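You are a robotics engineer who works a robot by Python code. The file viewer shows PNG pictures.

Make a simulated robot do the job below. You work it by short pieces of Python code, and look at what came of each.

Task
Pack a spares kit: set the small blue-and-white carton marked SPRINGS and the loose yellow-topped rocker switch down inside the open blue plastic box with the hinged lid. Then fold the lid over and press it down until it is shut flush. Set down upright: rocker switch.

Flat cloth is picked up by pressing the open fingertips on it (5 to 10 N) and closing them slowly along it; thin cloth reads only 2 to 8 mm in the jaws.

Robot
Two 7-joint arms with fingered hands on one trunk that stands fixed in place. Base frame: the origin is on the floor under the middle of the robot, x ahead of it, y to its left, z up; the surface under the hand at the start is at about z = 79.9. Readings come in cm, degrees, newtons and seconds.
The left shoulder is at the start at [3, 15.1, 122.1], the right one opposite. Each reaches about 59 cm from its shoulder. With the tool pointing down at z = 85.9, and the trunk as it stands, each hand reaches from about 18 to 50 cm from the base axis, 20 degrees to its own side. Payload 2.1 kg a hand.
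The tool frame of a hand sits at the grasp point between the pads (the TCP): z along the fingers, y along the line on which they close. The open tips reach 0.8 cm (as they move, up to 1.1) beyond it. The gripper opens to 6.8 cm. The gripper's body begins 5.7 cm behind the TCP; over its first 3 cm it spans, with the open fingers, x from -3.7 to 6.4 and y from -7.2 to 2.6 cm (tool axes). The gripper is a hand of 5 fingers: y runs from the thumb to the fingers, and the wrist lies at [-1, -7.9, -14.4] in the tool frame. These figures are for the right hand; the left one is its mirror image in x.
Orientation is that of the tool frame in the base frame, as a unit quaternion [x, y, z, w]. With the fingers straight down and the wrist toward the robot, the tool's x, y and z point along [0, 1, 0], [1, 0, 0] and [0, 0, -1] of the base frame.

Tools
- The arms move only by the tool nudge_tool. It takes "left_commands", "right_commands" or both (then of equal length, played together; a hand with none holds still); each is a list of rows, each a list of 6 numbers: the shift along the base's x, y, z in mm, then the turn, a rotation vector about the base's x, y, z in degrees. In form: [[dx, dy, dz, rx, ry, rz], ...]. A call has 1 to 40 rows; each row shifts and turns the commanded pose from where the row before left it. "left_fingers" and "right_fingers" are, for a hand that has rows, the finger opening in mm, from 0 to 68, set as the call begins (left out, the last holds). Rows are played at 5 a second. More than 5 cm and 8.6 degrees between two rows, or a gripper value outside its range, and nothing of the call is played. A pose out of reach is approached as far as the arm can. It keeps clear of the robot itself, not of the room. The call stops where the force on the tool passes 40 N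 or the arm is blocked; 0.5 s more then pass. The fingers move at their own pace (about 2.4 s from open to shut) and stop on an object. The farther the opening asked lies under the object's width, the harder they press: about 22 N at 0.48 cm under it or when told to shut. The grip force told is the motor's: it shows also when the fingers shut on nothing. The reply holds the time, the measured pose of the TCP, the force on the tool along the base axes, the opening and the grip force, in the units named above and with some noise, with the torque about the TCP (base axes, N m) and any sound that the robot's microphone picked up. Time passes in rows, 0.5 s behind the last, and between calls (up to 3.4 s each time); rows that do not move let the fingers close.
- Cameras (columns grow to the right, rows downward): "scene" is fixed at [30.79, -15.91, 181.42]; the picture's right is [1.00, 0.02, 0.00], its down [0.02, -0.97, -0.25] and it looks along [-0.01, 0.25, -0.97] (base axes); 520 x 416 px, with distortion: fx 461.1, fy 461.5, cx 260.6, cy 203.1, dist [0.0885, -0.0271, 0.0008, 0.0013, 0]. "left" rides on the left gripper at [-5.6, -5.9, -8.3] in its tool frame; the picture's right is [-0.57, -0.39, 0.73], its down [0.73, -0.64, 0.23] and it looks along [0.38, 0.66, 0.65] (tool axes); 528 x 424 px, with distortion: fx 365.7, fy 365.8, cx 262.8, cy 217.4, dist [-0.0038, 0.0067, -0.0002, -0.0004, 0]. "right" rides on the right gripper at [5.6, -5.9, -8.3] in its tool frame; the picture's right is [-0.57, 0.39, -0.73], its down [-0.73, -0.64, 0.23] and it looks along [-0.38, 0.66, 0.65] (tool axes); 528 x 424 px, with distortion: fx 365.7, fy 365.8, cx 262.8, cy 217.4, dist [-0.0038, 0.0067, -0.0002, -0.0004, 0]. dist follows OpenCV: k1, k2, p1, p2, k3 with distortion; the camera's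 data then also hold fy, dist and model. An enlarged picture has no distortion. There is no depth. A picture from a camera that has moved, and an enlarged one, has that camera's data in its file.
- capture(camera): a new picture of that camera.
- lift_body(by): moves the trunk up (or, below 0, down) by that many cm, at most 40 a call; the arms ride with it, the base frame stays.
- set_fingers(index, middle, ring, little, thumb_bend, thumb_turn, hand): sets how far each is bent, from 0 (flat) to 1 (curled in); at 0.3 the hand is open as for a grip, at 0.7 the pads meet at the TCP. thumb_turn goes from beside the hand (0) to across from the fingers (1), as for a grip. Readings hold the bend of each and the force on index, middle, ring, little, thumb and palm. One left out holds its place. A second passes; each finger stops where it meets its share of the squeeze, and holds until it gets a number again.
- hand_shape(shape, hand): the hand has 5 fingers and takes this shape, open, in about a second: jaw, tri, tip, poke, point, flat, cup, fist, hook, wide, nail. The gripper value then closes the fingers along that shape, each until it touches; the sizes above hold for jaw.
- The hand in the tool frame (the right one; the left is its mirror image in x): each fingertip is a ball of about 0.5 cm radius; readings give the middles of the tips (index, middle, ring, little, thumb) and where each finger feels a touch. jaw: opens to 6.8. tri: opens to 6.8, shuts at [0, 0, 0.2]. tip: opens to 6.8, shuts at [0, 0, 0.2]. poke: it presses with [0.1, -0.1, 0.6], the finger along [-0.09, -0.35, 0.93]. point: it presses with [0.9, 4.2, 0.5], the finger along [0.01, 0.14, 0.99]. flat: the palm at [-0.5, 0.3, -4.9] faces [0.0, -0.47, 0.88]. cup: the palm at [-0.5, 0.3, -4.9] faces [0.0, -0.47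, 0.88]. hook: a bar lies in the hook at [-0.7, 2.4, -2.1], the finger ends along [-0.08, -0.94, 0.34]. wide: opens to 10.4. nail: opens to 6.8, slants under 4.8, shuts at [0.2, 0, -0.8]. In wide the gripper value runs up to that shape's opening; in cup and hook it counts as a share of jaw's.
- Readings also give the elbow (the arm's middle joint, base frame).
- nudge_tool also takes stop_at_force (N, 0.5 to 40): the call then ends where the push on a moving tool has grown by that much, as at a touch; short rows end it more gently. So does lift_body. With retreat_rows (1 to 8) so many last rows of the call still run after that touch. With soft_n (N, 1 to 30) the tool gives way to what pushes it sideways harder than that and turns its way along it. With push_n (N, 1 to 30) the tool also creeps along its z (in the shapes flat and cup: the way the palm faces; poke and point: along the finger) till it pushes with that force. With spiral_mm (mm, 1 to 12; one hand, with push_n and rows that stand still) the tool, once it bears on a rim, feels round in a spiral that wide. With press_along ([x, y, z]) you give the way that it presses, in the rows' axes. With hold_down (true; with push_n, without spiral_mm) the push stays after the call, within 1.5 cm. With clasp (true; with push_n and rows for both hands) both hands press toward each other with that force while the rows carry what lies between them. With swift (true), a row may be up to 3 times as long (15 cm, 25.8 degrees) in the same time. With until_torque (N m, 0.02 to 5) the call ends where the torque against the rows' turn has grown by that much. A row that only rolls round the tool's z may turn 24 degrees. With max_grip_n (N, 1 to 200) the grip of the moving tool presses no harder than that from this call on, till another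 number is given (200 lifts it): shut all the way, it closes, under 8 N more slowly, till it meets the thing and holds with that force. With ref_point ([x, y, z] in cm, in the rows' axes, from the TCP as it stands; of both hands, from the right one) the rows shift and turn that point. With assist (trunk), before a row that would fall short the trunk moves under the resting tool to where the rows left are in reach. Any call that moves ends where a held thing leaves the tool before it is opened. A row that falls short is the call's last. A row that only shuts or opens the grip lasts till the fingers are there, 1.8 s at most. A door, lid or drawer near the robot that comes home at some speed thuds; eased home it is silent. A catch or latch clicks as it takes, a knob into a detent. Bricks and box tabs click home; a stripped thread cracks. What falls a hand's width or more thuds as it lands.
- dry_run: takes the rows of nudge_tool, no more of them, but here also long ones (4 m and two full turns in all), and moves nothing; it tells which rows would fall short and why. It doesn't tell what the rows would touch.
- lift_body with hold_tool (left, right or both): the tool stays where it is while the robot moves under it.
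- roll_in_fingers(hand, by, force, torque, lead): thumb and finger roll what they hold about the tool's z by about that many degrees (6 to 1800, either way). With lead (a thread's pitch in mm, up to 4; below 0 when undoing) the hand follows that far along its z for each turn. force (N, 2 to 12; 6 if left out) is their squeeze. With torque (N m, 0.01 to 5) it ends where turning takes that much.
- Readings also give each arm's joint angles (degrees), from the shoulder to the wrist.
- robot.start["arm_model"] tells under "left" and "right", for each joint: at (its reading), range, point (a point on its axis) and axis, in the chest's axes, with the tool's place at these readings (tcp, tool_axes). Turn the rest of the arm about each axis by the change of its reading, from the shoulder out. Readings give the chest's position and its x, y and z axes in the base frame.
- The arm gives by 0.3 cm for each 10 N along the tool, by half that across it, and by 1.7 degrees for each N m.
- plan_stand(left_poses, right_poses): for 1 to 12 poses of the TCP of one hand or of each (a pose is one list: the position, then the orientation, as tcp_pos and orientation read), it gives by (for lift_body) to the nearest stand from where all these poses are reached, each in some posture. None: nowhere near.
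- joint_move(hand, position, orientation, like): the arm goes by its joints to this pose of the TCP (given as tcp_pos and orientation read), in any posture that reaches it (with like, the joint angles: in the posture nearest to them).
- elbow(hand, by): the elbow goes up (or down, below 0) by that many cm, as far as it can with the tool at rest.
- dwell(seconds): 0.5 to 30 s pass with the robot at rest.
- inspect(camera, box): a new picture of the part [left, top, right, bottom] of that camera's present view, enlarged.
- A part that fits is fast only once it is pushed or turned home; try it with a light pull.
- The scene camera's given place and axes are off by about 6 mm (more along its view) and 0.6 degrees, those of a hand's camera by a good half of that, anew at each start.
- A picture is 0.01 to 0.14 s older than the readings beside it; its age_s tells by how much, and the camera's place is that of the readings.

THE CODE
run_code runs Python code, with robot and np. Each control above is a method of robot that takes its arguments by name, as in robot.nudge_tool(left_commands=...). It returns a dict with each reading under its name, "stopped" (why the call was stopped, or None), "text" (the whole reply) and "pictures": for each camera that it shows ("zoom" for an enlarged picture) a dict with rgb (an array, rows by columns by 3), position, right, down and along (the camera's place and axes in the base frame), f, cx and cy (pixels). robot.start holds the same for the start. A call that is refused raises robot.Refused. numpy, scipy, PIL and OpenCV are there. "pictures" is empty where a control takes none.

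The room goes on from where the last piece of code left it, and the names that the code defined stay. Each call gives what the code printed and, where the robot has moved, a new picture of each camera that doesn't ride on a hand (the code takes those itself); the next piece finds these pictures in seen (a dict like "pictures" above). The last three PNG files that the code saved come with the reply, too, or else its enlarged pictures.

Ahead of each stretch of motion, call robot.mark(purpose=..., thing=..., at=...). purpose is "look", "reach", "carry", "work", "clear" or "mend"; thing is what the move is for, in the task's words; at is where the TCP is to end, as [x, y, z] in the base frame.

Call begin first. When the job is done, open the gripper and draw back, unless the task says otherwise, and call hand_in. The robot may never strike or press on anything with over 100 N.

Request:
begin()

```text
The code runs in /workdir/runs/start0.
clock: 0.0
left_tcp_pos: [34.56, 24.01, 120.92]
left_orientation: [0.706, 0.708, -0.001, -0.001]
left_wrist_force: [0.2, -0.2, 0.4]
left_torque: [-0.05, -0.01, 0.02]
left_opening: 6.79
left_finger_force: 0.1
left_shape: jaw
left_bend: [0.3, 0.3, 0.3, 0.3, 0.3, 0.97]
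left_finger forces: [0.0, 0.0, 0.1, 0.0, 0.0, 0.0]
left_fingertips: [[-0.41, 3.79, 0.16], [0.73, 3.93, 0.39], [1.83, 3.83, -0.03], [2.81, 3.7, -1.19], [0.03, -3.94, 0.09]]
left_joint angles: [74.0, 59.4, -27.5, 109.3, 69.1, -107.6, 32.0]
left_elbow: [15.25, 33.41, 120.69]
right_tcp_pos: [39.06, -14.11, 110.12]
right_orientation: [0.706, 0.708, -0.001, 0.0]
right_wrist_force: [-0.2, 0.6, 0.0]
right_torque: [0.05, 0.0, 0.01]
right_opening: 6.78
right_finger_force: 0.0
right_shape: jaw
right_bend: [0.3, 0.3, 0.3, 0.3, 0.3, 0.97]
right_finger forces: [0.0, 0.0, 0.1, 0.1, 0.0, 0.0]
right_fingertips: [[0.39, 3.79, 0.2], [-0.71, 3.94, 0.3], [-1.83, 4.01, 0.0], [-2.77, 3.7, -1.24], [-0.03, -3.91, 0.12]]
right_joint angles: [69.2, 47.3, -53.6, 112.0, 51.0, -90.9, 51.3]
right_elbow: [18.1, -29.89, 117.02]
trunk travel left (down, up): [-46.1, 44.3]
chest position: [1.39, 0.06, 122.26]
chest axes: [[0.9989, -0.0002, -0.047], [0.0002, 1.0, -0.0004], [0.047, 0.0004, 0.9989]]
at 0 s; pictures: scene
```

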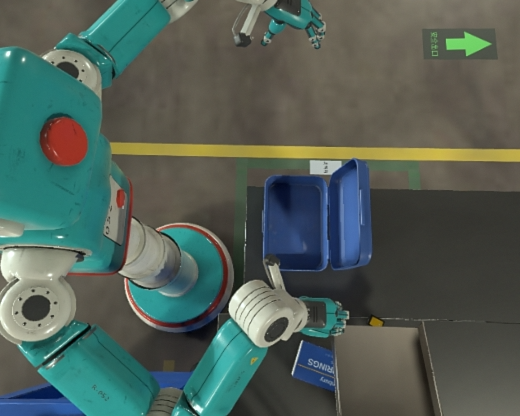

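```python
from PIL import Image
print(robot.start.keys())
print(robot.start['arm_model'])
def save(p,name):
    Image.fromarray(np.asarray(p['rgb']).astype(np.uint8)).save(name)
r=robot.inspect(camera='scene',box=[240,140,400,290]); Z1=r['pictures']['zoom']; save(Z1,'z1.png'); print({k:v for k,v in Z1.items() if k!='rgb'})
r=robot.inspect(camera='scene',box=[270,280,420,416]); Z2=r['pictures']['zoom']; save(Z2,'z2.png')
r=robot.capture(camera='right'); print(r['pictures'].keys()); R0=r['pictures']['right']; save(R0,'r0.png');print({k:v for k,v in R0.items() if k!='rgb'})
```

```text
dict_keys(['stopped', 'text', 'clock', 'left_tcp_pos', 'left_orientation', 'left_wrist_force', 'left_torque', 'left_opening', 'left_finger_force', 'left_shape', 'left_bend', 'left_finger forces', 'left_fingertips', 'left_joint angles', 'left_elbow', 'right_tcp_pos', 'right_orientation', 'right_wrist_force', 'right_torque', 'right_opening', 'right_finger_force', 'right_shape', 'right_bend', 'right_finger forces', 'right_fingertips', 'right_joint angles', 'right_elbow', 'trunk travel left (down, up)', 'chest position', 'chest axes', 'pictures', 'arm_model'])
{'left': {'at': [73.96, 59.4, -27.45, 109.3, 69.12, -107.59, 32.03], 'range': [[-66.0, 170.0], [-23.0, 147.0], [-147.0, 147.0], [2.0, 144.0], [-164.0, 164.0], [-115.0, 115.0], [-172.0, 172.0]], 'point': [[1.51, 9.11, 0.01], [1.51, 15.03, 0.02], [4.72, 20.67, -0.89], [13.78, 33.24, -1.11], [18.23, 31.83, 4.02], [24.08, 24.89, 14.29], [27.6, 24.89, 10.07]], 'axis': [[0.0, -1.0, -0.0004], [0.2724, -0.0004, 0.9622], [-0.4897, -0.8608, 0.1383], [0.6094, -0.4514, -0.6518], [-0.4266, 0.5063, -0.7495], [-0.4072, -0.8474, -0.3407], [-0.641, -0.0006, 0.7676]], 'slides': [False, False, False, False, False, False, False], 'tcp': [32.71, 23.91, 0.32],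 'tool_axes': [[0.0001, 1.0, 0.0009], [0.9988, -0.0002, 0.0499], [0.0499, 0.0009, -0.9988]]}, 'right': {'at': [69.24, 47.32, -53.65, 111.99, 50.99, -90.86, 51.35], 'range': [[-66.0, 170.0], [-23.0, 147.0], [-147.0, 147.0], [2.0, 144.0], [-164.0, 164.0], [-115.0, 115.0], [-172.0, 172.0]], 'point': [[1.51, -9.22, 0.01], [1.51, -15.14, 0.0], [5.67, -19.96, -1.56], [17.31, -29.81, -4.31], [22.55, -25.98, -1.89], [28.98, -15.27, 3.75], [32.51, -15.26, -0.47]], 'axis': [[0.0, -1.0, -0.0004], [-0.3506, 0.0004, -0.9365], [0.6349, -0.735, -0.238], [-0.1257, -0.4022, 0.9069], [0.4692, 0.7813, 0.4116], [0.6001, -0.624, 0.5005], [0.6408, 0.0005, -0.7677]], 'slides': [False, False, False, False, False, False, False], 'tcp': [37.61, -14.27, -10.22], 'tool_axes': [[-0.0009, 1.0, -0.0001], [0.9988, 0.0009, 0.0497], [0.0497, -0.0001, -0.9988]]}}
{'position': array([ 30.79, -15.91, 181.42]), 'right': array([0.9998, 0.022 , 0.    ]), 'down': array([ 0.0213, -0.9685, -0.2482]), 'along': array([-0.0055,  0.2481, -0.9687]), 'f': 1287.0, 'cx': 95.9, 'cy': 175.7, 'age_s': 0.024}
dict_keys(['right'])
{'position': array([ 33.04,  -8.55, 118.43]), 'right': array([ 0.3884, -0.5659,  0.7272]), 'down': array([-0.6404, -0.7332, -0.2286]), 'along': array([ 0.6626, -0.3768, -0.6472]), 'f': 365.7, 'cx': 262.8, 'cy': 217.4, 'fy': 365.8, 'dist': array([-0.0038,  0.0067, -0.0002, -0.0004,  0.    ]), 'model': 'radial', 'age_s': 0.032}
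at 0 s; pictures: z1.png, z2.png, r0.png
```

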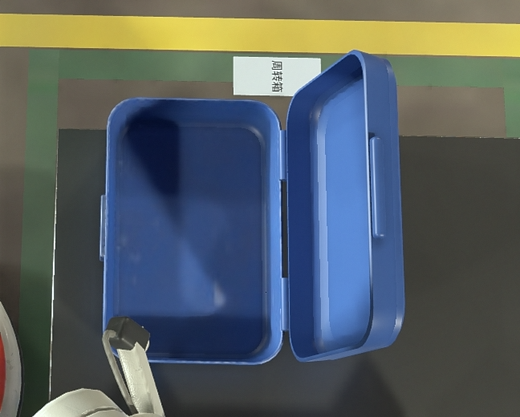

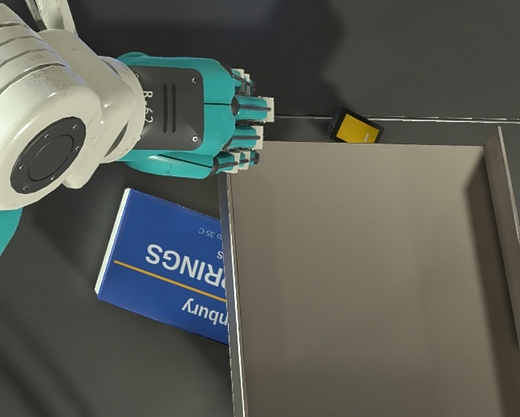

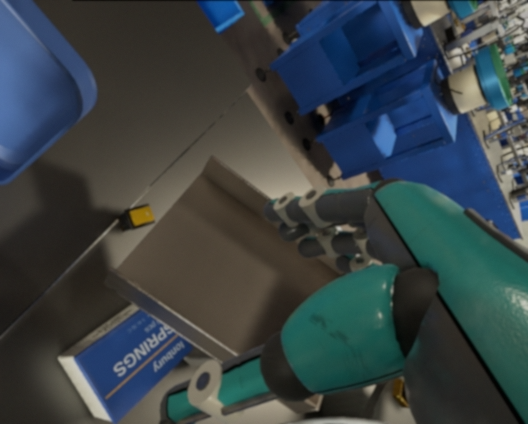

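```python
r=robot.inspect(camera='right',box=[30,230,270,424]); Z3=r['pictures']['zoom']; save(Z3,'z3.png')
r=robot.inspect(camera='right',box=[90,180,190,260]); Z4=r['pictures']['zoom']; save(Z4,'z4.png')
r=robot.capture(camera='left'); L0=r['pictures']['left']; save(L0,'l0.png');print({k:v for k,v in L0.items() if k!='rgb'})
```

```text
{'position': array([ 28.9 ,  18.43, 129.08]), 'right': array([-0.3874, -0.5663, -0.7275]), 'down': array([-0.6408,  0.7327, -0.229 ]), 'along': array([ 0.6627,  0.3775, -0.6468]), 'f': 365.7, 'cx': 262.8, 'cy': 217.4, 'fy': 365.8, 'dist': array([-0.0038,  0.0067, -0.0002, -0.0004,  0.    ]), 'model': 'radial', 'age_s': 0.037}
at 0 s; pictures: z3.png, z4.png, l0.png
```

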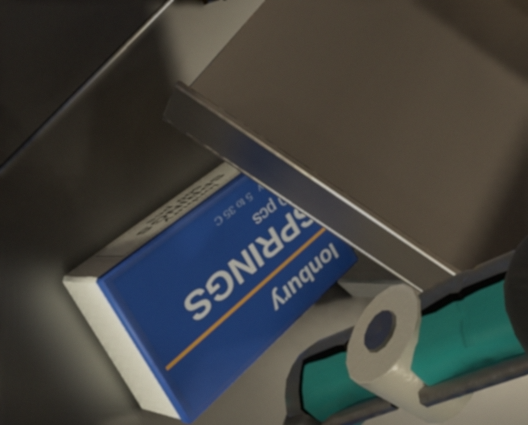

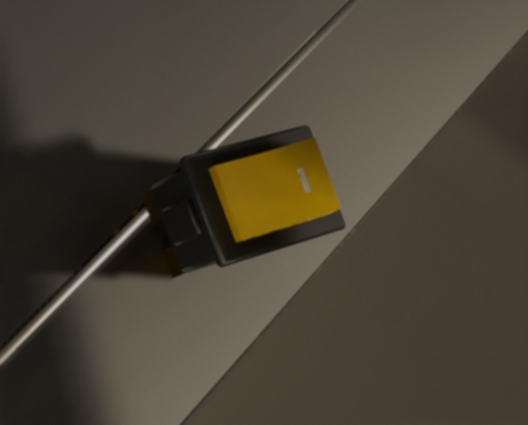

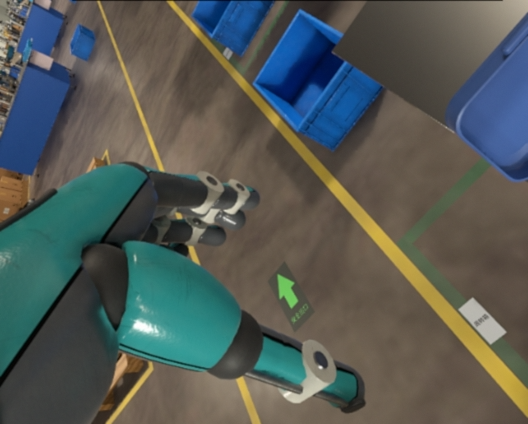

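```python
import cv2
from scipy.spatial.transform import Rotation as Rot
np.set_printoptions(precision=2,suppress=True)
def ray(p,u,v):
    if 'dist' in p and p['dist'] is not None:
        K=np.array([[p['f'],0,p['cx']],[0,p.get('fy',p['f']),p['cy']],[0,0,1.]])
        x,y=cv2.undistortPoints(np.array([[[u,v]]],float),K,np.array(p['dist'],float))[0,0]
    else:
        x=(u-p['cx'])/p['f']; y=(v-p['cy'])/p.get('fy',p['f'])
    d=np.array(p['along'])+x*np.array(p['right'])+y*np.array(p['down'])
    return np.array(p['position'],float),d/np.linalg.norm(d)
def onz(p,u,v,z):
    o,d=ray(p,u,v); return o+d*(z-o[2])/d[2]
def tri(*obs):
    A=np.zeros((3,3));b=np.zeros(3);rs=[]
    for p,u,v in obs:
        o,d=ray(p,u,v);M=np.eye(3)-np.outer(d,d);A+=M;b+=M@o;rs.append((o,M))
    X=np.linalg.solve(A,b)
    return X,[round(float(np.linalg.norm(M@(X-o))),2) for o,M in rs]
def proj(p,X):
    X=np.array(X,float)-p['position']; z=X@p['along']; x=X@p['right']/z; y=X@p['down']/z
    if 'dist' in p:
        k1,k2,p1,p2,k3=p['dist']; r2=x*x+y*y; s=1+k1*r2+k2*r2*r2
        x,y=x*s+2*p1*x*y+p2*(r2+2*x*x), y*s+p1*(r2+2*y*y)+2*p2*x*y
    return np.array([p['cx']+p['f']*x,p['cy']+p.get('fy',p['f'])*y])
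S0=robot.start['pictures']['scene']
print('carton top near-left',tri((Z2,131,190),(Z3,98,280)))
print('carton top near-right',tri((Z2,99,298),(Z3,186,424)))
print('orange end',tri((Z2,114,262),(Z3,167,368)))
print('switch mark',tri((Z2,364,135),(Z4,304,180)))
print('switch corner',tri((Z2,383,128),(Z4,308,126)),tri((Z2,343,108),(Z4,185,157)),tri((Z2,330,135),(Z4,221,265)))
print('tray corner',tri((Z2,499,127),(R0,211,155)),tri((Z2,484,146),(R0,202,173)))
print('seam',onz(Z2,280,117,79.9),onz(Z2,519,121,79.9),onz(R0,0,340,79.9),onz(R0,250,87,79.9))
print('table edge',onz(Z1,58,129,79.9),onz(Z1,50,400,79.9),onz(Z1,519,138,79.9))
r=robot.inspect(camera='scene',box=[320,290,520,416]); Z5=r['pictures']['zoom']; save(Z5,'z5.png')
r=robot.inspect(camera='right',box=[80,100,440,424]); Z6=r['pictures']['zoom']; save(Z6,'z6.png')
r=robot.inspect(camera='scene',box=[352,302,400,342]); Z7=r['pictures']['zoom']; save(Z7,'z7.png')
```

```text
carton top near-left (array([ 39.25, -19.22,  86.22]), [0.07, 0.07])
carton top near-right (array([ 37.34, -25.77,  85.57]), [0.11, 0.11])
orange end (array([ 38.29, -23.56,  86.07]), [0.16, 0.16])
switch mark (array([ 54.3 , -15.75,  84.66]), [0.24, 0.24])
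switch corner (array([ 55.81, -15.26,  83.72]), [0.22, 0.22]) (array([ 53.27, -14.01,  83.64]), [0.18, 0.18]) (array([ 52.23, -15.85,  83.77]), [0.32, 0.32])
tray corner (array([ 61.12, -15.08,  90.65]), [0.19, 0.19]) (array([ 60.97, -16.29,  87.98]), [0.26, 0.26])
seam [ 49.91 -14.46  79.9 ] [ 66.19 -14.37  79.9 ] [ 38.27 -15.24  79.9 ] [ 90.23 -14.78  79.9 ]
table edge [27.01 13.98 79.9 ] [27.03 -8.03 79.9 ] [64.85 14.05 79.9 ]
at 0 s; pictures: z5.png, z6.png, z7.png
```

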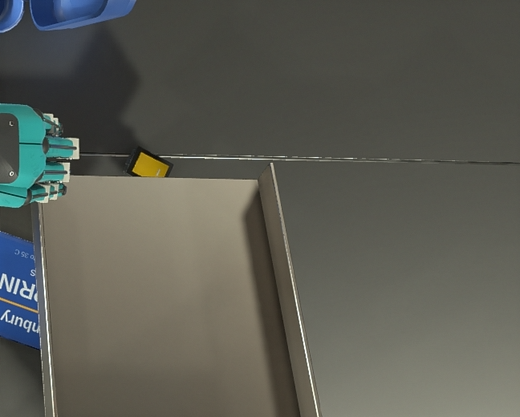

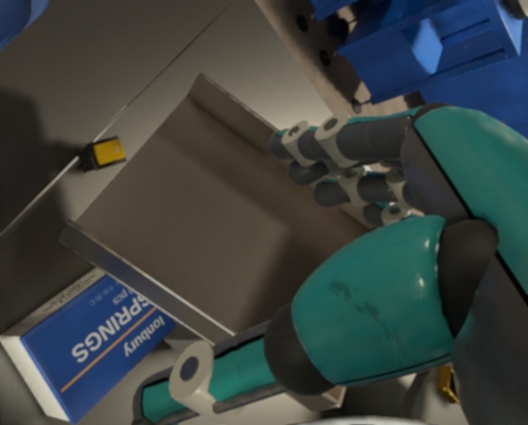

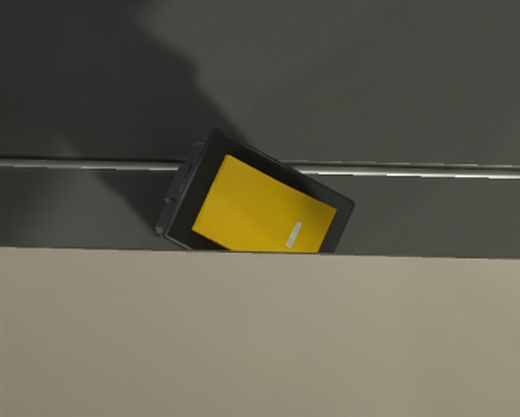

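```python
import time
from PIL import ImageDraw
def mosaic(cam,s=4):
    W,H=(520,416) if cam=='scene' else (528,424)
    f0,cx0,cy0=(461.1,260.6,203.1) if cam=='scene' else (365.7,262.8,217.4)
    out=np.zeros((H*s,W*s,3),np.float32); wt=np.zeros((H*s,W*s),np.float32)
    n=s+1; tw,th=W//s,H//s; P=[]
    for i in range(n):
        for j in range(n):
            l=int(round(i*(W-tw)/(n-1))); t=int(round(j*(H-th)/(n-1)))
            z=robot.inspect(camera=cam,box=[l,t,l+tw,t+th])['pictures']['zoom']; P.append(z)
            k=f0*s/z['f']
            M=np.array([[k,0,cx0*s-k*z['cx']],[0,k,cy0*s-k*z['cy']]])
            im=np.asarray(z['rgb']).astype(np.float32); h,w=im.shape[:2]
            m=np.minimum.outer(np.minimum(np.arange(h),np.arange(h)[::-1]),np.minimum(np.arange(w),np.arange(w)[::-1])).astype(np.float32)
            mm=cv2.warpAffine(m,M,(W*s,H*s)); out+=cv2.warpAffine(im,M,(W*s,H*s),flags=cv2.INTER_CUBIC,borderMode=cv2.BORDER_REPLICATE)*mm[...,None]; wt+=mm
    rgb=np.clip(out/np.maximum(wt,1e-3)[...,None],0,255).astype(np.uint8)
    d={k:np.mean([z[k] for z in P],0) for k in ('position','right','down','along')}
    d.update(rgb=rgb,f=f0*s,cx=cx0*s,cy=cy0*s,cam=cam)
    return d
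def show(p,box,name,k=None,gamma=1.0,pts=None,lines=None,grid=True):
    l,t,r_,b=[int(v) for v in box]
    if k is None: k=min(1000/(r_-l),900/(b-t))
    im=Image.fromarray((255*(np.asarray(p['rgb'])/255.)**gamma).astype(np.uint8)).crop((l,t,r_,b)).resize((int((r_-l)*k),int((b-t)*k)),Image.BICUBIC)
    d=ImageDraw.Draw(im)
    T=lambda q:((q[0]+.5-l)*k-.5,(q[1]+.5-t)*k-.5)
    if grid:
        st=[s for s in (10,20,50,100,200,500) if s*k>=70][0]
        for x in range((l//st+1)*st,r_,st):
            X=T((x,0))[0]; d.line([(X,0),(X,8)],fill=(255,255,0)); d.text((X+2,8),str(x),fill=(255,255,0))
        for y in range((t//st+1)*st,b,st):
            Y=T((0,y))[1]; d.line([(0,Y),(8,Y)],fill=(255,255,0)); d.text((10,Y-5),str(y),fill=(255,255,0))
    for q in (pts or []):
        X,Y=T(q); d.ellipse([X-3,Y-3,X+3,Y+3],outline=(255,0,0))
    for ln in (lines or []):
        d.line([T(q) for q in ln],fill=(255,60,60))
    im.save(name); print(name,'origin',l,t,'scale',round(k,3))
t0=time.time()
MS=mosaic('scene'); MR0=mosaic('right'); ML0=mosaic('left'); print(time.time()-t0)
show(MS,(880,500,2080,1664),'a.png'); show(MR0,(0,0,2112,1696),'b.png',gamma=.7); show(ML0,(0,0,2112,1696),'c.png')
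```

```text
72.15633773803711
a.png origin 880 500 scale 0.773
b.png origin 0 0 scale 0.473
c.png origin 0 0 scale 0.473
at 0 s; pictures: a.png, b.png, c.png
```

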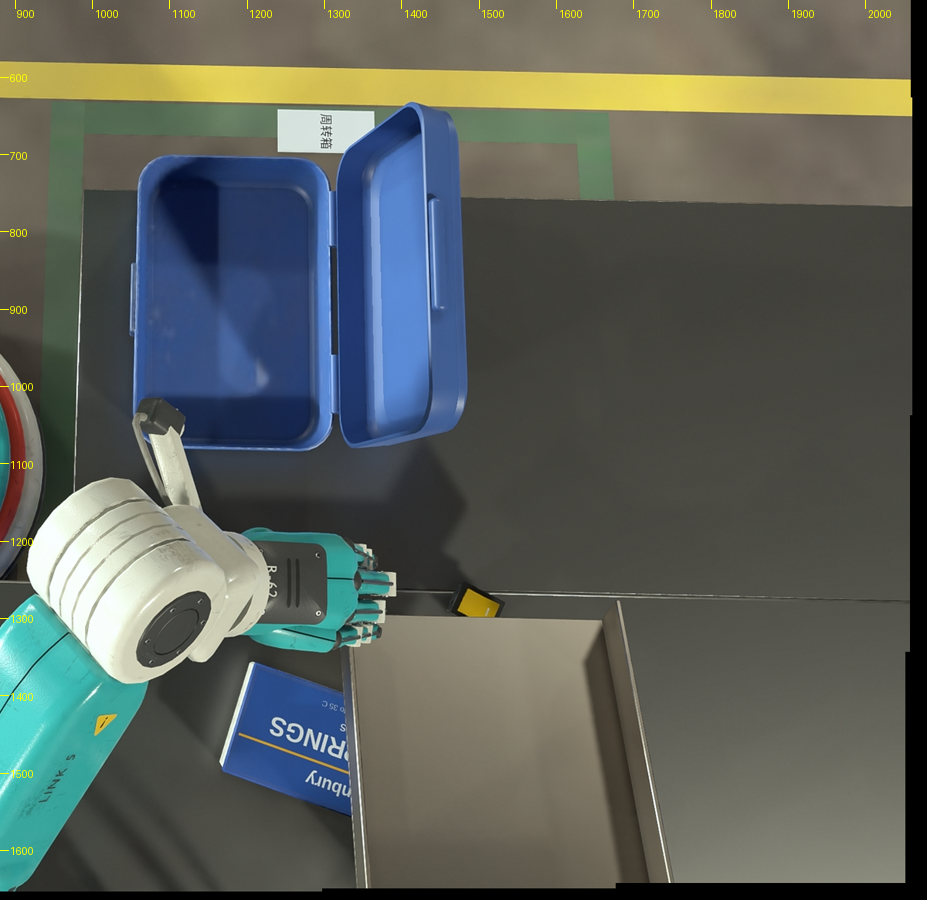

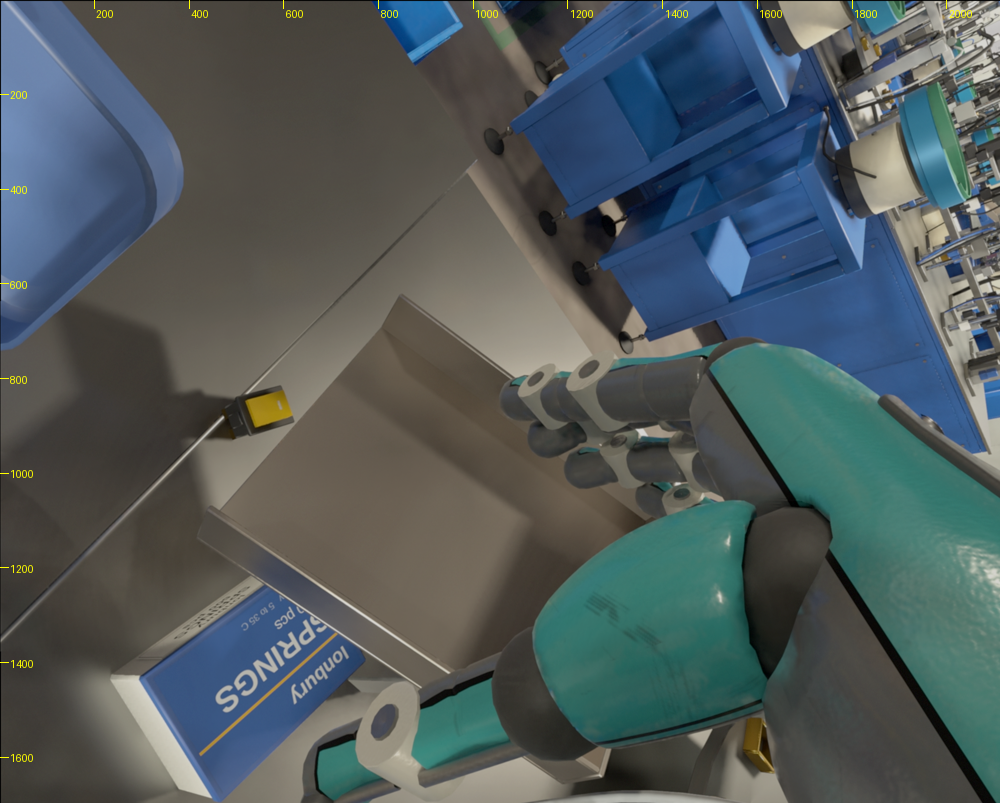

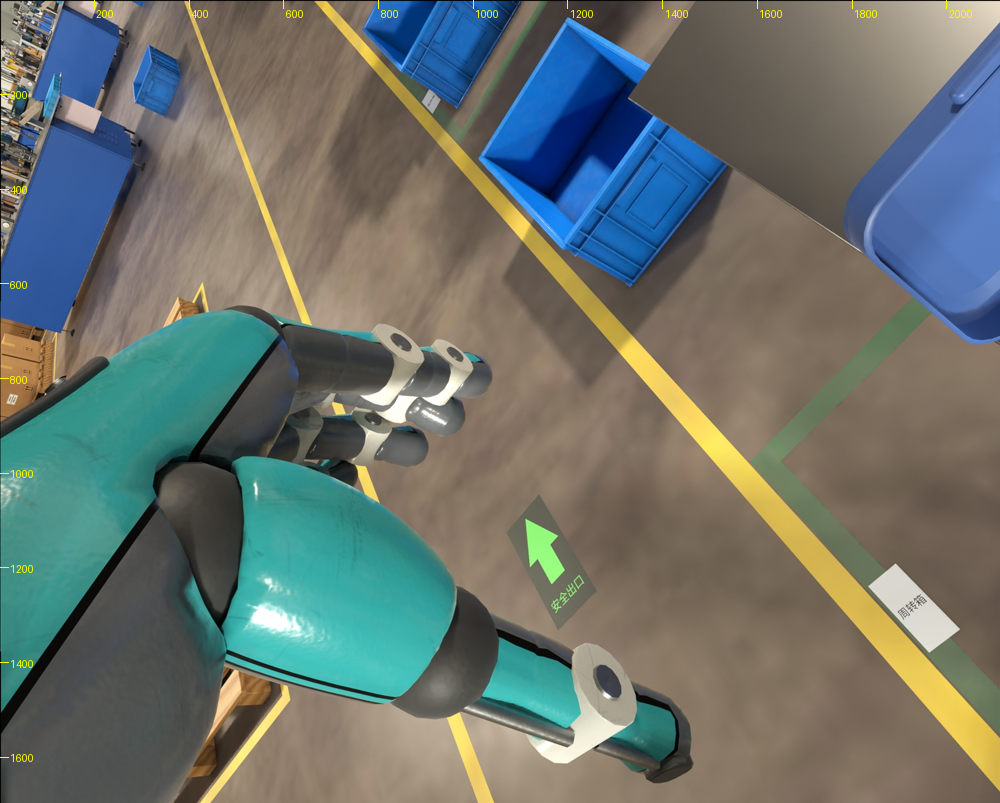

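```python
show(MS,(1140,1220,1560,1600),'a.png',k=2.4,gamma=.8); show(MR0,(200,1000,1000,1696),'b.png',k=1.25,gamma=.6); show(MR0,(1000,1400,1700,1696),'c.png',k=1.4,gamma=.6)
```

```text
a.png origin 1140 1220 scale 2.4
b.png origin 200 1000 scale 1.25
c.png origin 1000 1400 scale 1.4
at 0 s; pictures: a.png, b.png, c.png
```

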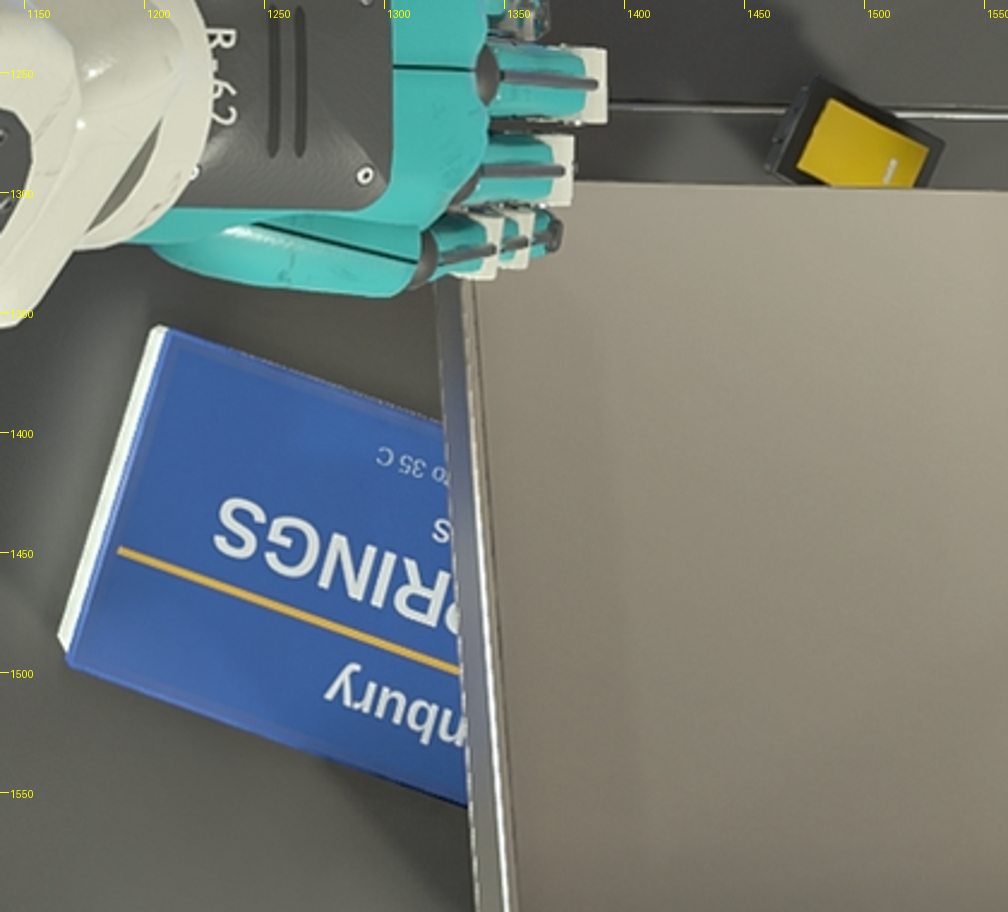

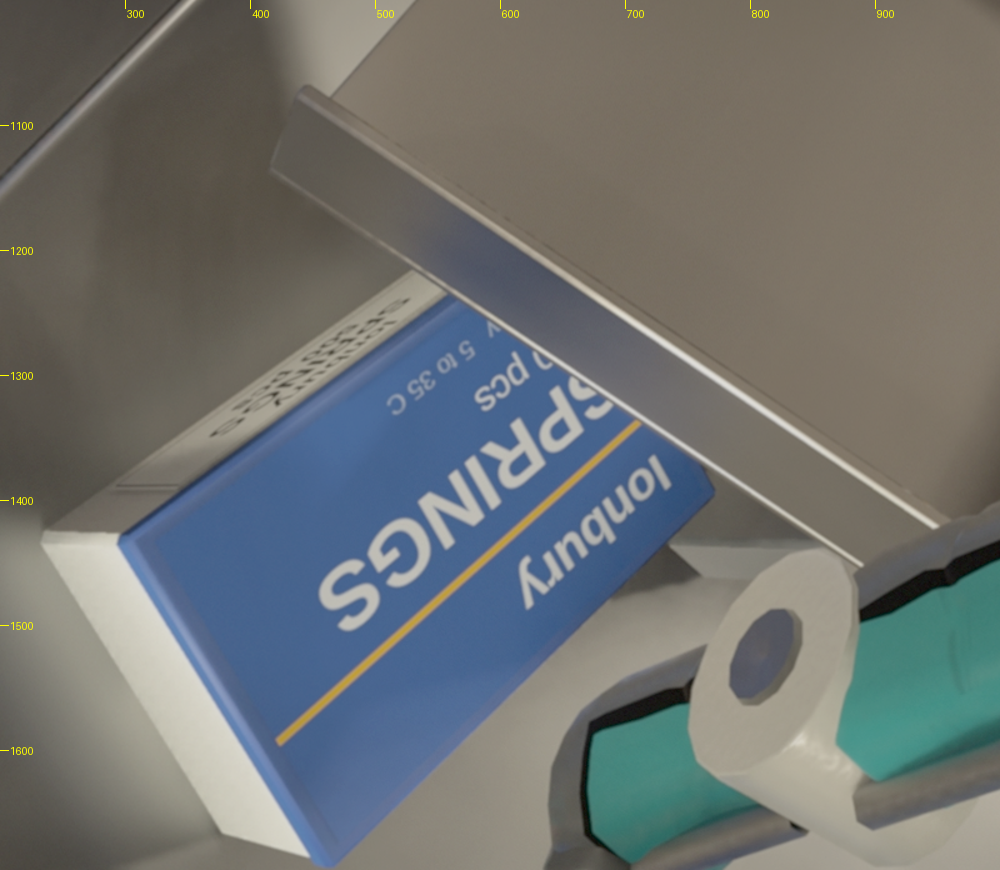

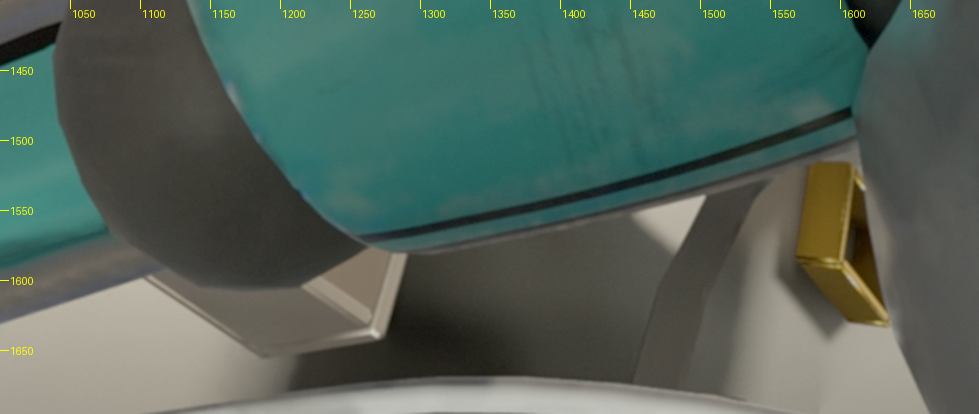

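```python
def C(l,t,k): return lambda x,y:((x+.5)/k-.5+l,(y+.5)/k-.5+t)
a=C(1140,1220,2.4); b=C(200,1000,1.25); c=C(1000,1400,1.4)
def onx(p,u,v,x):
    o,d=ray(p,u,v); return o+d*(x-o[0])/d[0]
def ony(p,u,v,y):
    o,d=ray(p,u,v); return o+d*(y-o[1])/d[1]
print('bottom R',onz(MR0,*b(40,541),79.9),onz(MR0,*b(221,834),79.9))
print('bottom S',onz(MS,*a(153,325),79.9),onz(MS,*a(57,635),79.9))
for z in (82.4,82.9,83.4):
    print(z,'top R',onz(MR0,*b(118,542),z),onz(MR0,*b(322,874),z),onz(MR0,*b(718,490),z),'top S',onz(MS,*a(168,326),z),onz(MS,*a(66,663),z),onz(MS,*a(466,806),z))
# chute near wall top edge: plane intersection
def plane(p,q1,q2):
    o,d1=ray(p,*q1);_,d2=ray(p,*q2);n=np.cross(d1,d2);return o,n/np.linalg.norm(n)
def onpl(p,q,pl):
    o,d=ray(p,*q);return o+d*((pl[0]-o)@pl[1])/(d@pl[1])
pl=plane(MS,a(466,290),a(510,910))
print('top edge',onpl(MR0,b(305,88),pl),onpl(MR0,b(938,526),pl),onpl(MR0,c(378,335),pl))
pl=plane(MS,a(435,290),a(475,910))
print('bot edge',onpl(MR0,b(271,169),pl),onpl(MR0,b(862,567),pl),onpl(MR0,c(265,357),pl))
print('foot',onz(MR0,*b(668,543),79.9),onz(MR0,*b(703,575),79.9))
show(MS,(1020,610,1520,1110),'a.png',k=2,gamma=.7); show(MR0,(0,0,700,1000),'b.png',k=1,gamma=.7); show(ML0,(1600,0,2112,800),'c.png',k=1.2,gamma=.8)
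```

```text
bottom R [ 39.74 -20.09  79.9 ] [ 37.72 -26.49  79.9 ]
bottom S [ 39.37 -19.32  79.9 ] [ 37.3  -25.81  79.9 ]
82.4 top R [ 40.   -20.43  82.4 ] [ 37.81 -27.47  82.4 ] [ 48.03 -30.65  82.4 ] top S [ 39.48 -19.25  82.4 ] [ 37.33 -26.12  82.4 ] [ 45.72 -28.76  82.4 ]
82.9 top R [ 39.9  -20.27  82.9 ] [ 37.74 -27.21  82.9 ] [ 47.82 -30.34  82.9 ] top S [ 39.44 -19.23  82.9 ] [ 37.3  -26.07  82.9 ] [ 45.64 -28.69  82.9 ]
83.4 top R [ 39.81 -20.1   83.4 ] [ 37.67 -26.94  83.4 ] [ 47.61 -30.04  83.4 ] top S [ 39.4  -19.21  83.4 ] [ 37.26 -26.02  83.4 ] [ 45.56 -28.63  83.4 ]
top edge [ 44.3  -15.15  91.72] [ 44.24 -25.98  96.19] [ 44.17 -33.12  99.32]
bot edge [ 44.2  -16.36  88.77] [ 44.03 -26.88  93.71] [ 43.92 -33.75  96.97]
foot [ 47.33 -31.73  79.9 ] [ 47.33 -33.02  79.9 ]
a.png origin 1020 610 scale 2
b.png origin 0 0 scale 1
c.png origin 1600 0 scale 1.2
at 0 s; pictures: a.png, b.png, c.png
```

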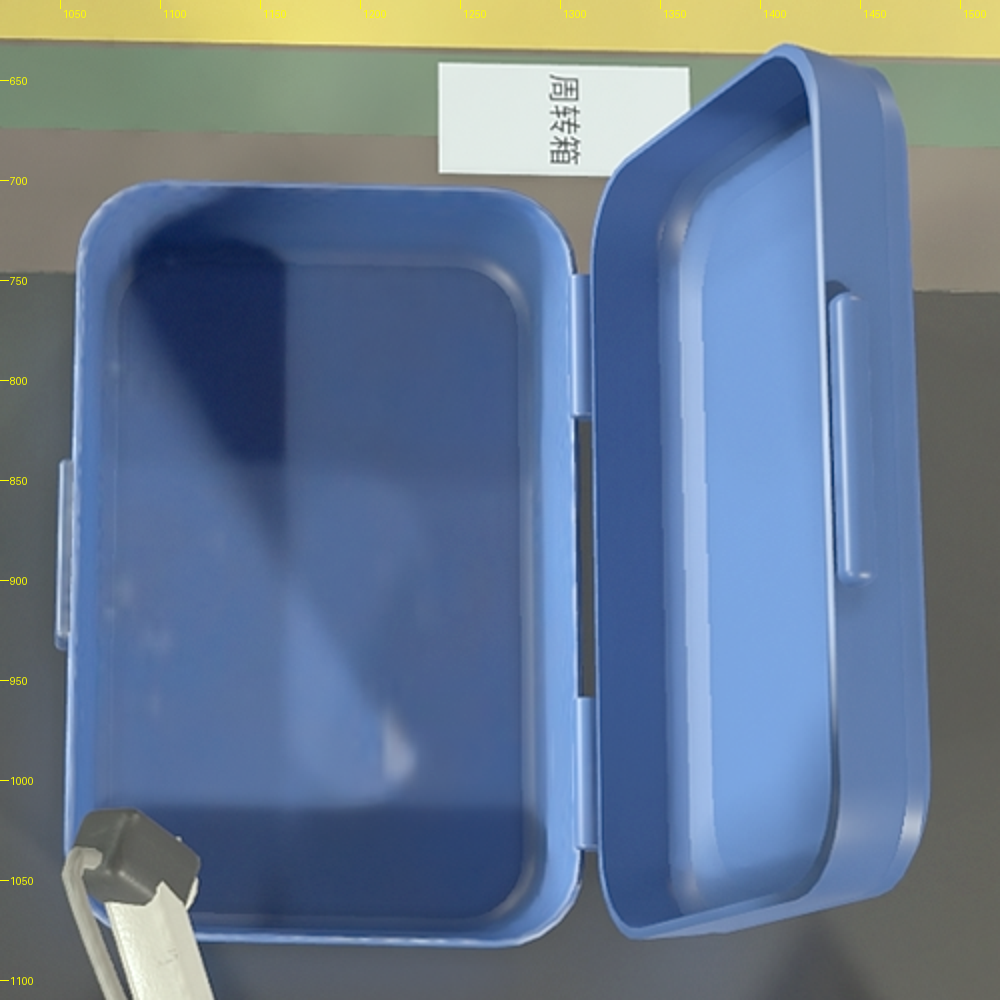

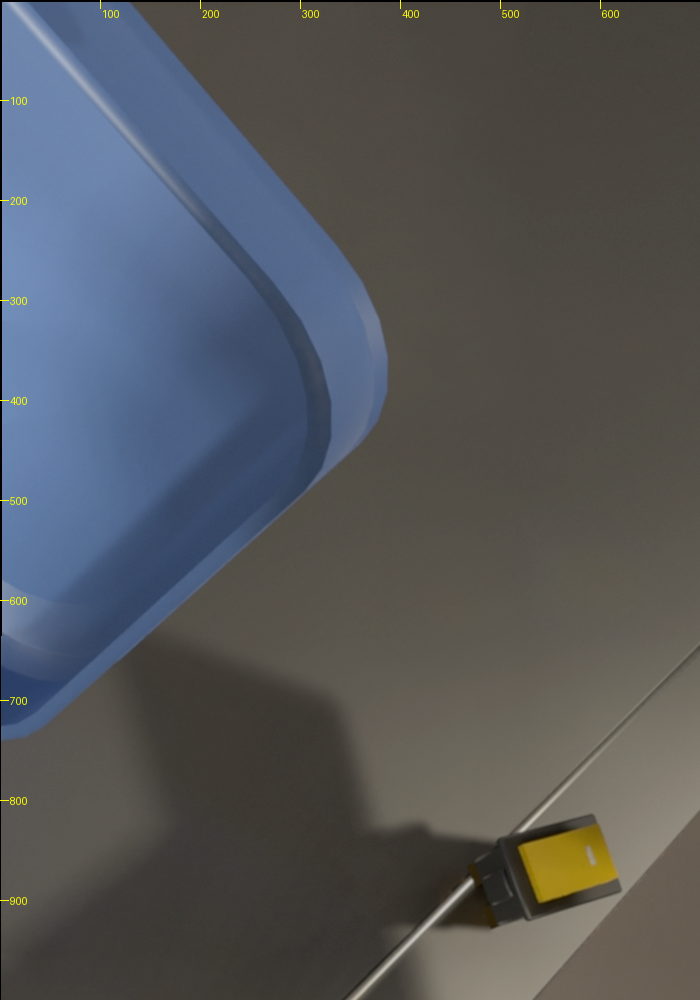

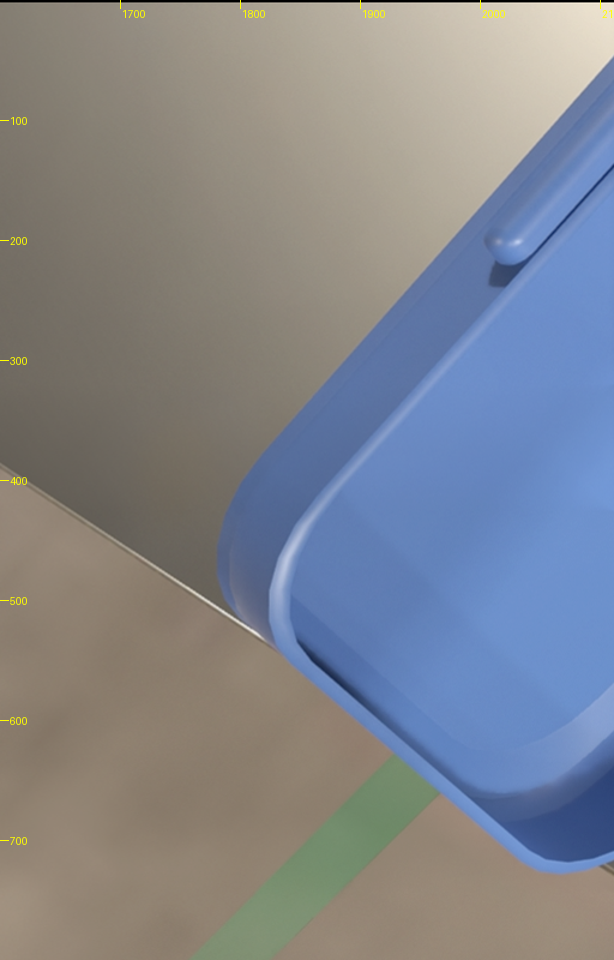

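```python
a2=C(1020,610,2); c2=C(1600,0,1.2)
print('lid tab end',tri((MS,*a2(850,298)),(ML0,*c2(505,243))))
for z in (84,85,86,87):
    print(z,'rim',[onz(MS,*a2(*q),z) for q in [(76,270),(64,850),(170,180),(490,187),(578,280),(581,860),(490,946),(210,942)]])
print('floor',[onz(MS,*a2(*q),80.2) for q in [(122,320),(113,790),(300,266),(450,268),(518,330),(520,860),(460,916),(230,912)]])
print('hinge',[onz(MS,*a2(*q),86) for q in [(582,275),(583,418),(587,698),(588,850)]])
st=robot.start
def tips(r,h):
    R=Rot.from_quat(r[h+'_orientation']); return np.array(r[h+'_tcp_pos'])+R.apply(np.array(r[h+'_fingertips']))
show(MS,(900,0,2080,300),'a.png',k=1,pts=[proj(MS,X) for X in tips(st,'left')])
show(MR0,(600,650,1600,1696),'b.png',k=1,gamma=.7,pts=[proj(MR0,X) for X in tips(st,'right')])
show(ML0,(800,650,2112,1696),'c.png',k=.8,pts=[proj(ML0,X) for X in tips(st,'left')])
```

```text
lid tab end (array([49.27,  8.46, 98.75]), [0.31, 0.31])
84 rim [array([31. , 12.9, 84. ]), array([31.  , -3.09, 84.  ]), array([33.55, 15.56, 84.  ]), array([42.41, 15.55, 84.  ]), array([44.81, 12.92, 84.  ]), array([44.66, -3.05, 84.  ]), array([42.24, -5.37, 84.  ]), array([34.89, -5.42, 84.  ])]
85 rim [array([30.99, 12.61, 85.  ]), array([31.  , -3.22, 85.  ]), array([33.52, 15.23, 85.  ]), array([42.29, 15.23, 85.  ]), array([44.66, 12.62, 85.  ]), array([44.52, -3.18, 85.  ]), array([42.12, -5.47, 85.  ]), array([34.84, -5.53, 85.  ])]
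86 rim [array([30.99, 12.31, 86.  ]), array([30.99, -3.35, 86.  ]), array([33.49, 14.91, 86.  ]), array([42.17, 14.9 , 86.  ]), array([44.52, 12.33, 86.  ]), array([44.38, -3.31, 86.  ]), array([42.01, -5.58, 86.  ]), array([34.8 , -5.64, 86.  ])]
87 rim [array([30.99, 12.02, 87.  ]), array([30.99, -3.48, 87.  ]), array([33.46, 14.59, 87.  ]), array([42.05, 14.58, 87.  ]), array([44.37, 12.03, 87.  ]), array([44.24, -3.45, 87.  ]), array([41.89, -5.69, 87.  ]), array([34.76, -5.75, 87.  ])]
floor [array([32.35, 12.57, 80.2 ]), array([32.32, -0.9 , 80.2 ]), array([37.41, 14.29, 80.2 ]), array([41.7 , 14.32, 80.2 ]), array([43.62, 12.52, 80.2 ]), array([43.53, -2.59, 80.2 ]), array([41.87, -4.16, 80.2 ]), array([35.58, -4.18, 80.2 ])]
hinge [array([44.63, 12.47, 86.  ]), array([44.6 ,  8.49, 86.  ]), array([44.6 ,  0.93, 86.  ]), array([44.56, -3.05, 86.  ])]
a.png origin 900 0 scale 1
b.png origin 600 650 scale 1
c.png origin 800 650 scale 0.8
at 0 s; pictures: a.png, b.png, c.png
```

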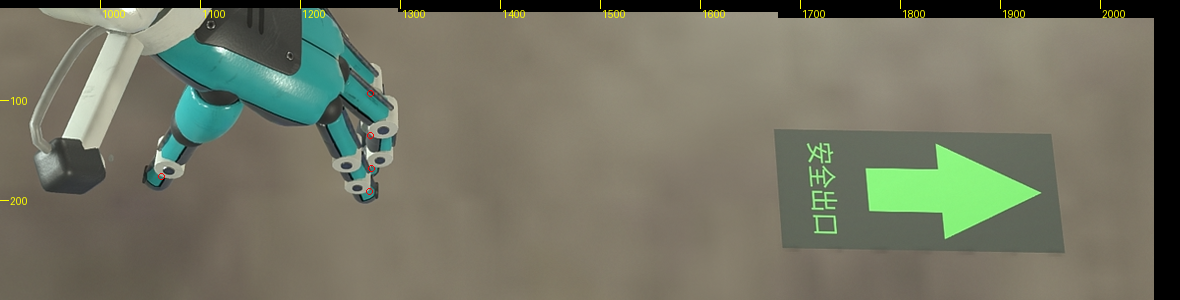

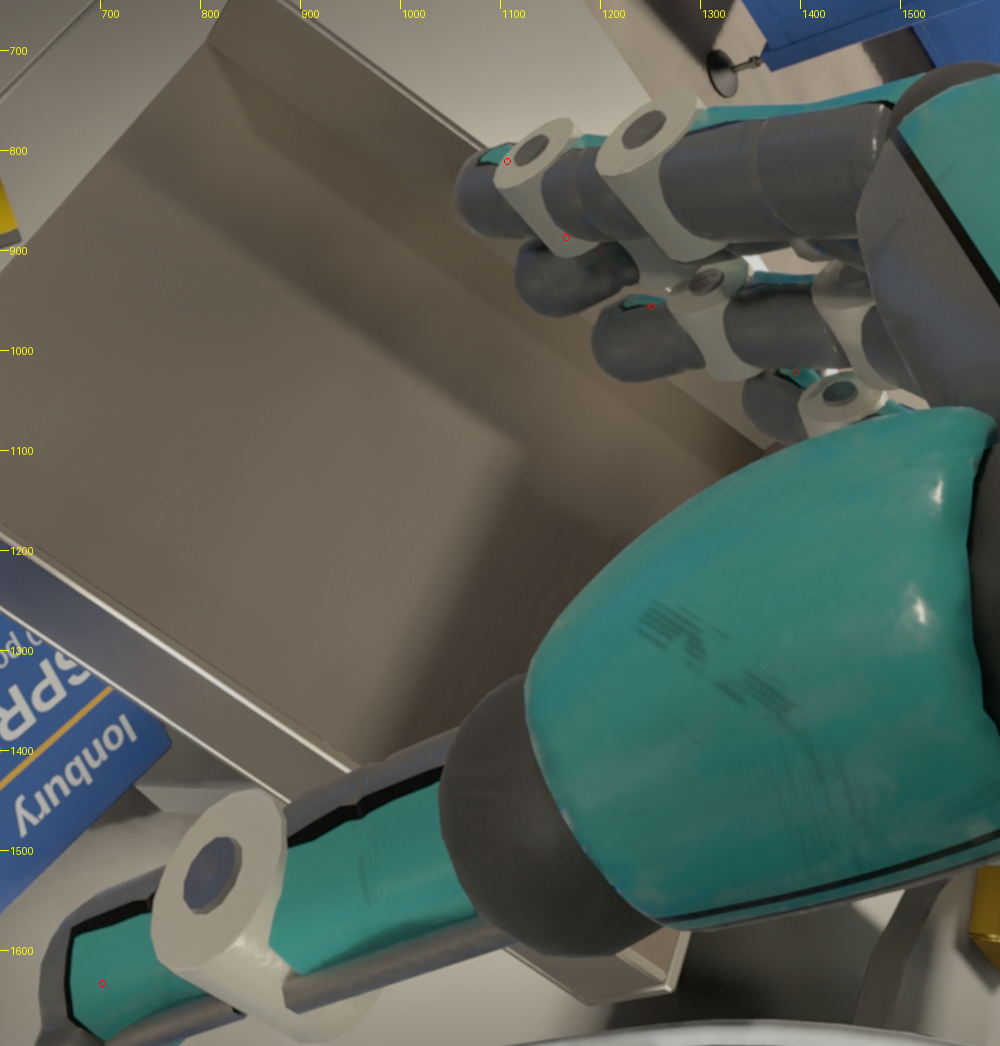

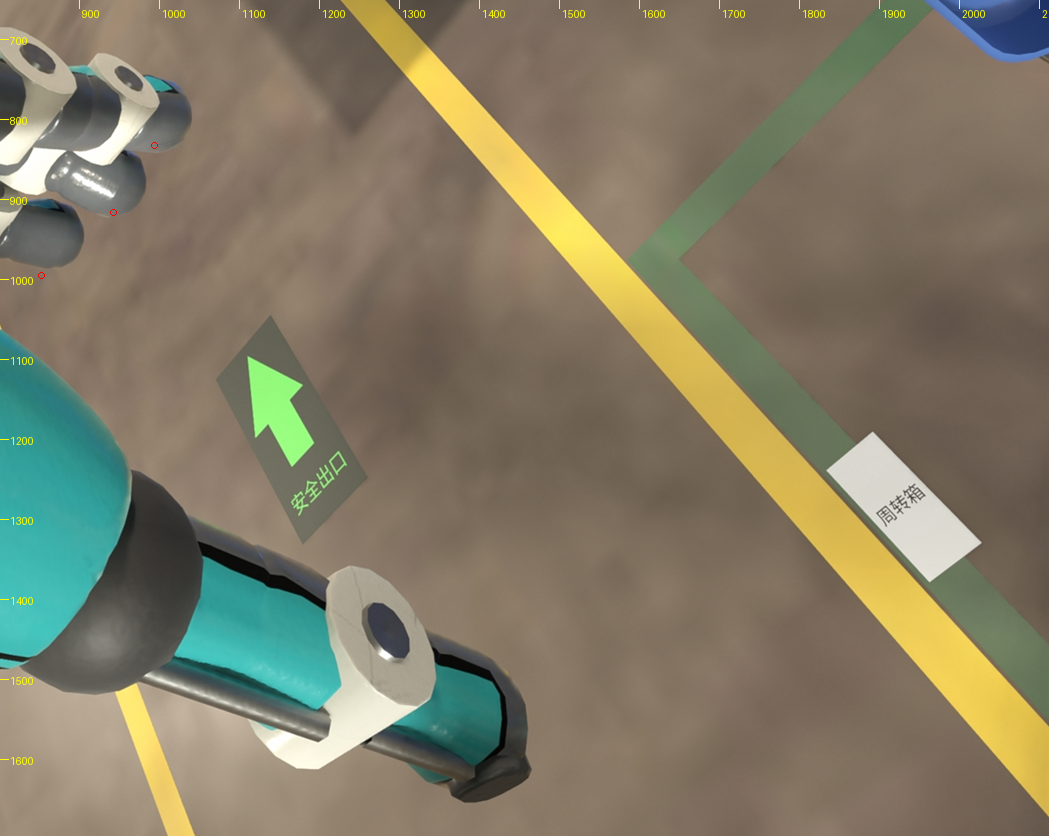

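```python
Rdown=Rot.from_matrix(np.array([[0,1,0],[1,0,0],[0,0,-1.]]).T)
def ori(yaw,tilt=0,pitch=0):
    # yaw about base z; tilt: top of hand leans toward tool +x (about tool y); pitch: fingers point forward (+tool y)
    return Rot.from_euler('z',yaw,degrees=True)*Rot.from_euler('x',-tilt,degrees=True)*Rot.from_euler('y',-pitch,degrees=True)*Rdown
def pose(p,R): return list(map(float,p))+list(map(float,R.as_quat()))
print(ori(73,25).as_matrix().T)
cands={'carton':([41,-24,81.5],ori(73,25)),'cplace':([37.7,4,82],ori(0,25)),'sw45':([54.4,-15.4,81.8],ori(-26,45)),'sw35':([54.4,-15.4,81.8],ori(-26,35)),'sw0':([54.4,-15.4,81.8],ori(-26,0)),'swplace':([37.7,9,82],ori(0,40)),'lid':([52,4,97],ori(0,0))}
for k,(p,R) in cands.items():
    try:
        r=robot.plan_stand(right_poses=[pose(p,R)]); print(k,r['text'])
    except Exception as e: print(k,e)
cur=robot.start
def row_to(p,R,p0,R0): return list((np.array(p)-p0)*10)+list((R*R0.inv()).as_rotvec(degrees=True))
for k,(p,R) in cands.items():
    r=robot.dry_run(right_commands=[row_to(p,R,np.array(cur['right_tcp_pos']),Rot.from_quat(cur['right_orientation']))]); print(k,r['text'])
print(r.keys())
```

```text
[[-0.87  0.26 -0.42]
 [ 0.29  0.96  0.  ]
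 [ 0.4  -0.12 -0.91]]
carton by: -20.0
cplace by: -30.0
sw45 by: None
sw35 by: None
sw0 by: None
swplace by: None
lid by: None
carton right hand would fall short: row 1 (row 1: the arm is stretched; short by 1.5 cm and 4.0 degrees; the last pose is in reach with the trunk moved by -10.0 cm; with assist the robot looks for a place from which the rows are in reach)
right fingertips at the last pose, as now bent (base frame): [[41.6, -20.4, 81.1], [42.7, -20.6, 81.5], [43.5, -20.9, 82.3], [43.8, -21.2, 83.8], [39.7, -27.9, 81.4]]
cplace right hand would fall short: row 1 (row 1: joint 2 at its end (1 is at the shoulder); short by 2.8 cm and 2.0 degrees; the last pose is in reach with the trunk moved by -10.0 cm; with assist the robot looks for a place from which the rows are in reach)
right fingertips at the last pose, as now bent (base frame): [[41.3, 4.2, 81.6], [41.4, 3.1, 82.0], [41.4, 2.3, 82.8], [41.2, 1.9, 84.3], [33.6, 3.9, 81.9]]
sw45 right hand would fall short: row 1 (row 1: the arm is stretched; short by 13.7 cm and 22.0 degrees; no clear posture reaches the last pose from here; with assist the robot looks for a place from which the rows are in reach)
right fingertips at the last pose, as now bent (base frame): [[57.7, -17.1, 81.4], [57.4, -17.9, 82.1], [57.1, -18.4, 83.1], [57.0, -18.2, 84.6], [50.6, -13.9, 81.7]]
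sw35 right hand would fall short: row 1 (row 1: the arm is stretched; short by 12.8 cm and 17.0 degrees; no clear posture reaches the last pose from here; with assist the robot looks for a place from which the rows are in reach)
right fingertips at the last pose, as now bent (base frame): [[57.7, -17.0, 81.4], [57.4, -17.9, 82.0], [57.0, -18.5, 82.8], [56.8, -18.6, 84.4], [50.6, -13.9, 81.7]]
sw0 right hand would fall short: row 1 (row 1: the arm is stretched; short by 10.0 cm and 8.0 degrees; the last pose is in reach with the trunk moved by -20.0 cm; with assist the robot looks for a place from which the rows are in reach)
right fingertips at the last pose, as now bent (base frame): [[57.8, -16.8, 81.6], [57.4, -17.9, 81.5], [56.9, -18.8, 81.8], [56.3, -19.7, 83.0], [50.7, -13.8, 81.7]]
swplace right hand would fall short: row 1 (row 1: joint 2 at its end (1 is at the shoulder); short by 8.7 cm and 10.0 degrees; no clear posture reaches the last pose from here; with assist the robot looks for a place from which the rows are in reach)
right fingertips at the last pose, as now bent (base frame): [[41.3, 9.1, 81.6], [41.4, 8.2, 82.2], [41.4, 7.5, 83.2], [41.2, 7.5, 84.7], [33.6, 8.8, 81.9]]
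lid right hand would fall short: row 1 (row 1: the arm is stretched; short by 4.4 cm and 0.0 degrees; no clear posture reaches the last pose from here; with assist the robot looks for a place from which the rows are in reach)
right fingertips at the last pose, as now bent (base frame): [[55.6, 4.3, 96.8], [55.7, 3.2, 96.7], [55.7, 2.1, 97.0], [55.5, 1.1, 98.2], [47.9, 3.9, 96.9]]
dict_keys(['stopped', 'text', 'right hand would fall short', 'right fingertips at the last pose, as now bent (base frame)', 'pictures'])
at 0 s; pictures: scene
```

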